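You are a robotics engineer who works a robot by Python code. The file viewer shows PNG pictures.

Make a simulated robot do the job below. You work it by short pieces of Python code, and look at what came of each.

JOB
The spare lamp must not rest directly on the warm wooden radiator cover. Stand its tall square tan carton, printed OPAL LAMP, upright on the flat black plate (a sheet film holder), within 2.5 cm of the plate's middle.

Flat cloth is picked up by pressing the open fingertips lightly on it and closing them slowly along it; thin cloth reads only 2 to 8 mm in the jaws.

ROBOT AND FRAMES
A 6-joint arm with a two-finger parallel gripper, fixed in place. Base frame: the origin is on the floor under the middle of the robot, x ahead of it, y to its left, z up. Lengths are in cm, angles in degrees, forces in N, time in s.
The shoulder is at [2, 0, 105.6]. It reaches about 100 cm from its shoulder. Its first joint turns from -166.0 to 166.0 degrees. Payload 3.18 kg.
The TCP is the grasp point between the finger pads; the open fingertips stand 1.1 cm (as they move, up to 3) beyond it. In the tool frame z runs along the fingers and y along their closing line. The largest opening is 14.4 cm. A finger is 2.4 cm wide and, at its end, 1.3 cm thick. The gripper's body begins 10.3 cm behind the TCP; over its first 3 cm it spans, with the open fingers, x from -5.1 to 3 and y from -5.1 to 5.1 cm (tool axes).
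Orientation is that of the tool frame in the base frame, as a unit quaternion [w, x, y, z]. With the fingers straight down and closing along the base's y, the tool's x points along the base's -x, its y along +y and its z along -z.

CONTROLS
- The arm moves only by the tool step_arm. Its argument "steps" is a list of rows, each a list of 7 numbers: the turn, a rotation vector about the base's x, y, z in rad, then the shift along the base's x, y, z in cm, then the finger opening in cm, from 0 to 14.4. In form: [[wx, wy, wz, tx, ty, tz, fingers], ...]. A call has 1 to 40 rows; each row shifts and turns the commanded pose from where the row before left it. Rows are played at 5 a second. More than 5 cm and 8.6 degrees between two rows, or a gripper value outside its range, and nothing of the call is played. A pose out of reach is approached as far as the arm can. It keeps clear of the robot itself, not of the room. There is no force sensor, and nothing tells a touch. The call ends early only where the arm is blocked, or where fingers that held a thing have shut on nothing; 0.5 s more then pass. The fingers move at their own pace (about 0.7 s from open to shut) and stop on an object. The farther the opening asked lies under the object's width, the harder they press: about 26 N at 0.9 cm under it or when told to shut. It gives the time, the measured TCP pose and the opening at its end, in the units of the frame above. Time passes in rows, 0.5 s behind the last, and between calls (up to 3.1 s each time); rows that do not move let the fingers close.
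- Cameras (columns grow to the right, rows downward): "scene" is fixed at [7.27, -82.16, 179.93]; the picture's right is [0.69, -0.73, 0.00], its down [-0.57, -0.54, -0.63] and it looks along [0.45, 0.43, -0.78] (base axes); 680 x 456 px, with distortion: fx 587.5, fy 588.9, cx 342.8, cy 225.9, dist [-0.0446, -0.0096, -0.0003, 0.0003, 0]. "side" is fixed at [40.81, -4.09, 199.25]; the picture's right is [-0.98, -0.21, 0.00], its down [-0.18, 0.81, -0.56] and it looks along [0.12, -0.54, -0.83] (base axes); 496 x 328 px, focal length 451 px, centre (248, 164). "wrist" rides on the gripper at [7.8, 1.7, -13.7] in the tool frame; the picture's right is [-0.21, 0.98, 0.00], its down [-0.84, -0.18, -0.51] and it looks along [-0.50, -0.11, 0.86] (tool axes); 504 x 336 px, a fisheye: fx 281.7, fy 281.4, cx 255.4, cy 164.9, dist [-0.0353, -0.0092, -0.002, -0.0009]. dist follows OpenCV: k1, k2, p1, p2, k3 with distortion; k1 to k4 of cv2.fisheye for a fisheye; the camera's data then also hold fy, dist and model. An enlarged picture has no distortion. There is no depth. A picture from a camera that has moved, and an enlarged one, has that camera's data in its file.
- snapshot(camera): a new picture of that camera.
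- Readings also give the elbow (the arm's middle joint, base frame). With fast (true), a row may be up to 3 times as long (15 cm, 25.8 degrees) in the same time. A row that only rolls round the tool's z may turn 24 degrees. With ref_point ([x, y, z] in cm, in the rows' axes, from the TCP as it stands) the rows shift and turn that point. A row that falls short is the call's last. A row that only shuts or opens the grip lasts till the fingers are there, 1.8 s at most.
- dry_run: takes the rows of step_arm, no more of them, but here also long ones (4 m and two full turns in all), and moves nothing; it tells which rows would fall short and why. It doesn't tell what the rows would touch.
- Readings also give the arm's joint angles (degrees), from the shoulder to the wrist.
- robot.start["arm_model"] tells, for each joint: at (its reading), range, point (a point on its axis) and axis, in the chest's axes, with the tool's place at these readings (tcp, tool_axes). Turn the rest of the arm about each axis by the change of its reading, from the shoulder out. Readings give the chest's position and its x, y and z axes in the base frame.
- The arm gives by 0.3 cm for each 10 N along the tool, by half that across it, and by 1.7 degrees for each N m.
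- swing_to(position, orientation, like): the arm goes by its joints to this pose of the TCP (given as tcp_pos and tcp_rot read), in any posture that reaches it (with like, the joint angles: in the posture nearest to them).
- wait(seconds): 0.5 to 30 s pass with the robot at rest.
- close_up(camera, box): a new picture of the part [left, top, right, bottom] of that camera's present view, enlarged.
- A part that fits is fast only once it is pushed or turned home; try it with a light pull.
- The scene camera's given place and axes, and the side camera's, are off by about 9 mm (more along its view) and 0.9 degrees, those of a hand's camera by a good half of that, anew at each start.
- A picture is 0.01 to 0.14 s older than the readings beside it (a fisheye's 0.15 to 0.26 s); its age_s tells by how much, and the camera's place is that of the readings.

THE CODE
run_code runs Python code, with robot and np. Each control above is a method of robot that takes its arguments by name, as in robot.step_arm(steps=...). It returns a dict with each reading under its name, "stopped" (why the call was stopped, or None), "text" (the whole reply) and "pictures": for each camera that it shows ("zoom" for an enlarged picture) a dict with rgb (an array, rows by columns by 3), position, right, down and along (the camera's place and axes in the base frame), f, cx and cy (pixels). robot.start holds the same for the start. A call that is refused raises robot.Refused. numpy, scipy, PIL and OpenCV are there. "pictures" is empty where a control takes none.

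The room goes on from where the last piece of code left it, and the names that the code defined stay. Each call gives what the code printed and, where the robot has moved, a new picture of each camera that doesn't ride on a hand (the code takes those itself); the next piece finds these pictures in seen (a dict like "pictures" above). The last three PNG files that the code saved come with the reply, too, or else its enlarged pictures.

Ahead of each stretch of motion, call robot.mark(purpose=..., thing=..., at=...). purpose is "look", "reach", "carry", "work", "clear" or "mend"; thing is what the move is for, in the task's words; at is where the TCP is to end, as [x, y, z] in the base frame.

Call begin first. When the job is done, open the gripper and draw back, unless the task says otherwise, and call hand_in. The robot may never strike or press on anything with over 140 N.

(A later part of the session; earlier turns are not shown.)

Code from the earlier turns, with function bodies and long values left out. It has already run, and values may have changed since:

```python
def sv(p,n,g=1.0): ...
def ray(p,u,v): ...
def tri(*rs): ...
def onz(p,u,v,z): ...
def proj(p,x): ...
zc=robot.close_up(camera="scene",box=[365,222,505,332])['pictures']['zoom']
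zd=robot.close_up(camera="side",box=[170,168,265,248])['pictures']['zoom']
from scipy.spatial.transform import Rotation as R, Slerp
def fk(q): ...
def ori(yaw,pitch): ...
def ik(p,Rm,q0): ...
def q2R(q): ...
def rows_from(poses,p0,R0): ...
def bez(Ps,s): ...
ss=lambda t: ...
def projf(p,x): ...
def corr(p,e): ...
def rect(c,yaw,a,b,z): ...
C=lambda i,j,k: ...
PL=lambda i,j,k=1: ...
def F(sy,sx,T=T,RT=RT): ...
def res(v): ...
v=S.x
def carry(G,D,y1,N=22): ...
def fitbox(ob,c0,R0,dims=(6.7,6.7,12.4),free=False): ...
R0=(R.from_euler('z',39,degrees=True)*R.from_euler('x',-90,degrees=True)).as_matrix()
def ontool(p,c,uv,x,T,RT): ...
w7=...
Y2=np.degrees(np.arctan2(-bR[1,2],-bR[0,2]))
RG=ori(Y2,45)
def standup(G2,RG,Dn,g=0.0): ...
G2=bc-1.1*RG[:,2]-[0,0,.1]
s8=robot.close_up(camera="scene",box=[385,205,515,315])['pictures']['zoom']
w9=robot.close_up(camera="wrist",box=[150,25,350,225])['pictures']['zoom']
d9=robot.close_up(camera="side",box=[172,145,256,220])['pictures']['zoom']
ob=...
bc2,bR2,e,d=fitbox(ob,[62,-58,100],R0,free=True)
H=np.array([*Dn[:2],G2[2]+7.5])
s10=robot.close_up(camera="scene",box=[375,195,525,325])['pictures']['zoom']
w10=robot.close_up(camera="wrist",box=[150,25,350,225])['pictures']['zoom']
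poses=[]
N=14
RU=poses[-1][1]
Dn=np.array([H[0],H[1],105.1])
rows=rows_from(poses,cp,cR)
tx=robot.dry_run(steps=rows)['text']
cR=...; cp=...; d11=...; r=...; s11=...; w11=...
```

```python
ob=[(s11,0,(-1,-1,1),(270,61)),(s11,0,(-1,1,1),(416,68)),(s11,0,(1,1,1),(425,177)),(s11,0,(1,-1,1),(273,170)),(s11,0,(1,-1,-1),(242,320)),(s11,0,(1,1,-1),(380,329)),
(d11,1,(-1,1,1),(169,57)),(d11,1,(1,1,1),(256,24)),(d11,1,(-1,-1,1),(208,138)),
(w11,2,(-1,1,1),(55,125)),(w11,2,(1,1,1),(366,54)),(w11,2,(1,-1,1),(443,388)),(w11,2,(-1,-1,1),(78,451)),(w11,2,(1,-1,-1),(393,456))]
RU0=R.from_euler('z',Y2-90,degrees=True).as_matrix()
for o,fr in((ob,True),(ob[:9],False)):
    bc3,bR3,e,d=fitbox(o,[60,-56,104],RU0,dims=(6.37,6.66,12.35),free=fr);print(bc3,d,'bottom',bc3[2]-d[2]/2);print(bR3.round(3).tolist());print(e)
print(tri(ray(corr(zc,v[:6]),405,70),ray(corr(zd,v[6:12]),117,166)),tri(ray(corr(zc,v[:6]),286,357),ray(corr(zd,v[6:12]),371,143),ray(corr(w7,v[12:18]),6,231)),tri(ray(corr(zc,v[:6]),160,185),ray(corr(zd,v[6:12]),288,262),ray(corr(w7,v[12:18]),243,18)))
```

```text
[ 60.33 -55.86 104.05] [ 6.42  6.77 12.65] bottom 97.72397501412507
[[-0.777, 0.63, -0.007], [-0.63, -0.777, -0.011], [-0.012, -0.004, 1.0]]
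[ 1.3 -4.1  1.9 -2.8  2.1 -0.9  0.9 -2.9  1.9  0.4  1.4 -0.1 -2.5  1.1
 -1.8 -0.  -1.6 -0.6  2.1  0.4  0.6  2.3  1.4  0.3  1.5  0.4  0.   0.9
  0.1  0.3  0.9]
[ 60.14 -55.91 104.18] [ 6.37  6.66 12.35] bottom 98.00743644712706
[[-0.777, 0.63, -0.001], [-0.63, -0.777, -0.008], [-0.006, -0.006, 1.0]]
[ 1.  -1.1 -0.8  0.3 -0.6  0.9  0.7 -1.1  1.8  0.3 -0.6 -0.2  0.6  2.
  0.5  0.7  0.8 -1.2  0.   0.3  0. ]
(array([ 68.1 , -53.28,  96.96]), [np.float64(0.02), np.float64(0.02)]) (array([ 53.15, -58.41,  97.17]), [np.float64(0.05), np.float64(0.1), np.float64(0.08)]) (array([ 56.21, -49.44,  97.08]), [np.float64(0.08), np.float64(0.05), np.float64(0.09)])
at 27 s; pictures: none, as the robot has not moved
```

```python
Df=cp+[0.05,0.08,-1.0]
poses=[(cp+(Df-cp)*s,cR,0.0) for s in (.35,.7,.9,1.0)]+[(Df,cR,11.0)]
rows=rows_from(poses,cp,cR);rows[-1][:6]=[0]*6
robot.mark(purpose="carry",thing="OPAL LAMP carton",at=Df.tolist())
r=robot.step_arm(steps=rows[:-1]);print(r['text']);cp=Df
s12=robot.close_up(camera="scene",box=[370,190,520,325])['pictures']['zoom'];sv(s12,'a.png',.55)
if not r['stopped']:
    robot.mark(purpose="clear",thing="OPAL LAMP carton",at=[51,-49.5,115])
    r=robot.step_arm(steps=rows[-1:]);print(r['text'])
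    s13=robot.close_up(camera="scene",box=[370,190,520,325])['pictures']['zoom'];sv(s13,'b.png',.55)
    sv(robot.snapshot(camera="wrist")['pictures']['wrist'],'c.png',.7)
```

```text
t: 27.8
tcp_pos: [59.85, -55.07, 104.32]
tcp_rot: [0.166, 0.833, -0.4, 0.345]
finger_gap: 6.41
joint angles: [41.2, 41.3, 0.0, 71.6, -18.1, 23.6, -156.1]
elbow: [23.81, -19.23, 132.86]
joints allow a turn about the tool's z of: [330.0, -10.0]
chest position: [-0.09, -0.01, 105.61]
chest axes: [[1.0, 0.0, 0.0], [0.0, 1.0, 0.0], [0.0, 0.0, 1.0]]
t: 28.7
tcp_pos: [59.86, -55.07, 104.32]
tcp_rot: [0.166, 0.833, -0.401, 0.345]
finger_gap: 11.06
joint angles: [41.2, 41.3, 0.0, 71.6, -18.2, 23.6, -156.1]
elbow: [23.81, -19.23, 132.86]
joints allow a turn about the tool's z of: [330.0, -10.0]
chest position: [-0.09, -0.01, 105.61]
chest axes: [[1.0, 0.0, 0.0], [0.0, 1.0, 0.0], [0.0, 0.0, 1.0]]
at 29 s; pictures: scene, side, a.png, b.png, c.png
```

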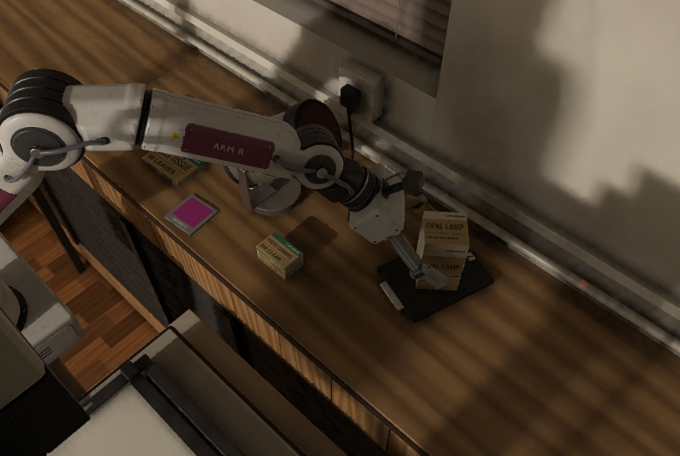

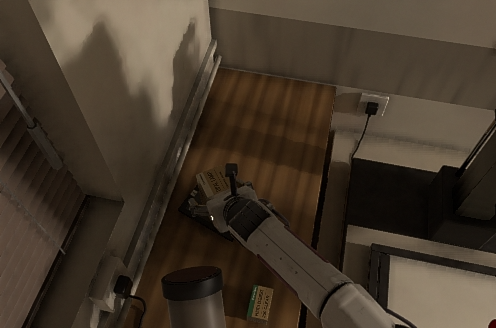

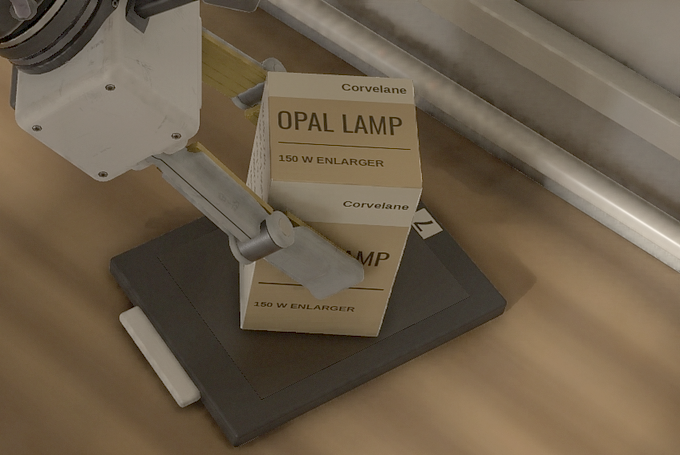

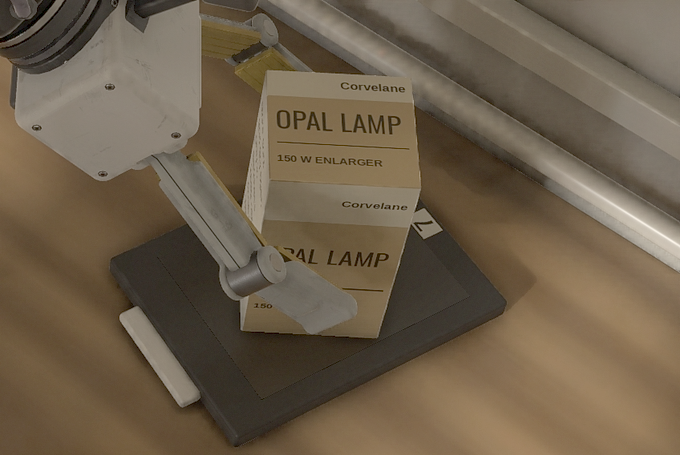

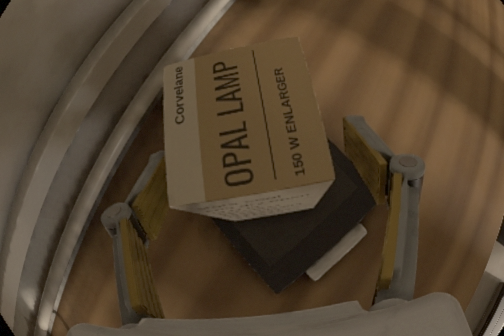

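```python
E=np.array([50.5,-48,116.]);poses=[];N=9
for i in range(1,N+1):
    t=i/N;poses.append((bez([cp,cp-11*cR[:,2],E],.3*t+.7*ss(t)),cR,11.0))
rows=rows_from(poses,cp,cR)
tx=robot.dry_run(steps=rows)['text'];print(tx)
if 'every row' in tx:
    robot.mark(purpose="clear",thing="OPAL LAMP carton",at=E.tolist())
    r=robot.step_arm(steps=rows);print(r['text']);cp=E
    s14=robot.close_up(camera="scene",box=[370,190,520,325])['pictures']['zoom'];sv(s14,'a.png',.55)
    d14=robot.close_up(camera="side",box=[165,160,275,248])['pictures']['zoom'];sv(d14,'b.png',.55)
    sv(robot.snapshot(camera="wrist")['pictures']['wrist'],'c.png',.7)
```

```text
every row is in reach
t: 31.0
tcp_pos: [50.43, -48.07, 116.18]
tcp_rot: [0.166, 0.833, -0.4, 0.345]
finger_gap: 11.06
joint angles: [42.3, 19.0, 0.0, 88.8, -13.6, 28.2, -161.5]
elbow: [14.08, -11.17, 141.44]
joints allow a turn about the tool's z of: [330.0, -10.0]
chest position: [-0.09, -0.01, 105.61]
chest axes: [[1.0, 0.0, 0.0], [0.0, 1.0, 0.0], [0.0, 0.0, 1.0]]
at 31 s; pictures: scene, side, a.png, b.png, c.png
```

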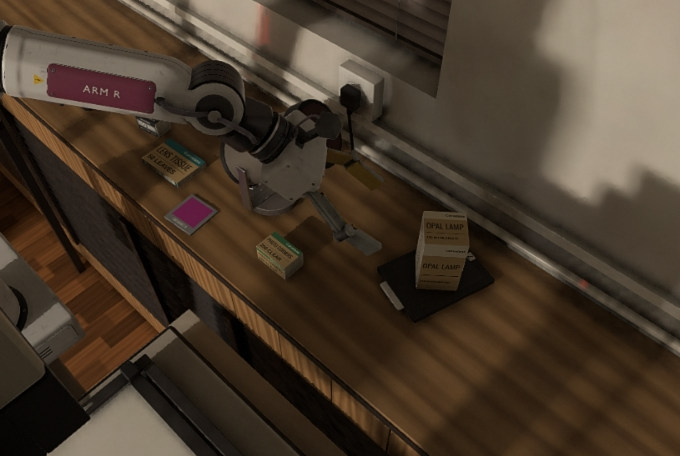

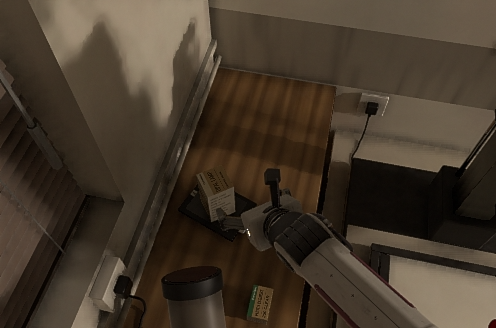

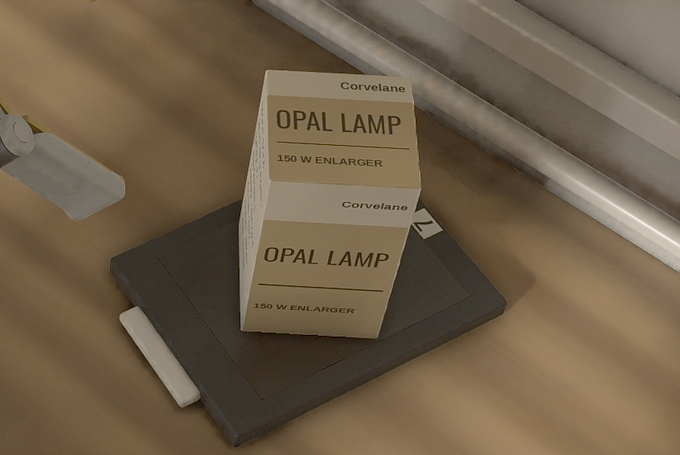

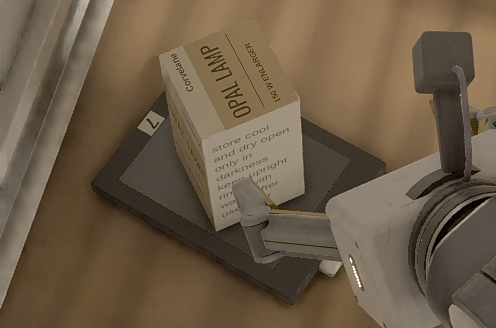

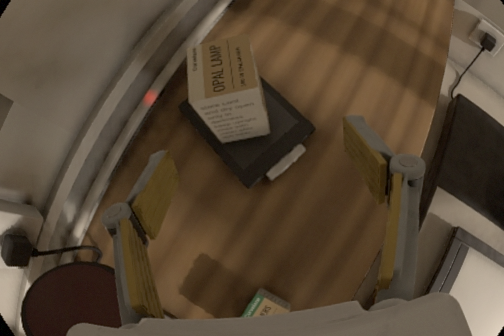

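```python
ob=[(s14,0,(-1,-1,1),(266,70)),(s14,0,(-1,1,1),(411,78)),(s14,0,(1,1,1),(421,189)),(s14,0,(1,-1,1),(270,181)),(s14,0,(1,-1,-1),(241,330)),(s14,0,(1,1,-1),(377,339)),
(d14,1,(-1,1,1),(159,54)),(d14,1,(1,1,1),(250,17)),(d14,1,(-1,-1,1),(201,140)),(d14,1,(1,-1,1),(299,101)),(d14,1,(-1,-1,-1),(216,231)),(d14,1,(1,-1,-1),(304,195))]
b,Rb,e,d=fitbox(ob,[60,-56,103],RU0,dims=(6.5,6.66,12.35),free=True)
pm=np.mean([onz(corr(s14,v[:6]),*uv,96.9) for uv in [(111,259),(507,302)]],axis=0)
print(b,d,'lean',np.degrees(np.arccos(Rb[2,2])),'plate',pm,'offset',np.linalg.norm(b[:2]-pm[:2]));print(e)
```

```text
[ 60.37 -55.77 103.03] [ 6.47  6.78 12.4 ] lean 0.28144360484816183 plate [ 60.33 -55.77  96.9 ] offset 0.03827704093363354
[ 1.2  0.2  1.2  0.2  0.9 -0.8  0.2 -1.4  0.1  0.1  0.8 -0.7  0.2  2.
  3.5  1.   1.2  1.1 -0.1 -0.5  0.   1.7 -0.2 -0.4 -0.1  0.4  0.2]
at 31 s; pictures: none, as the robot has not moved
```

Request:
hand_in()

```text
Handed in.
```

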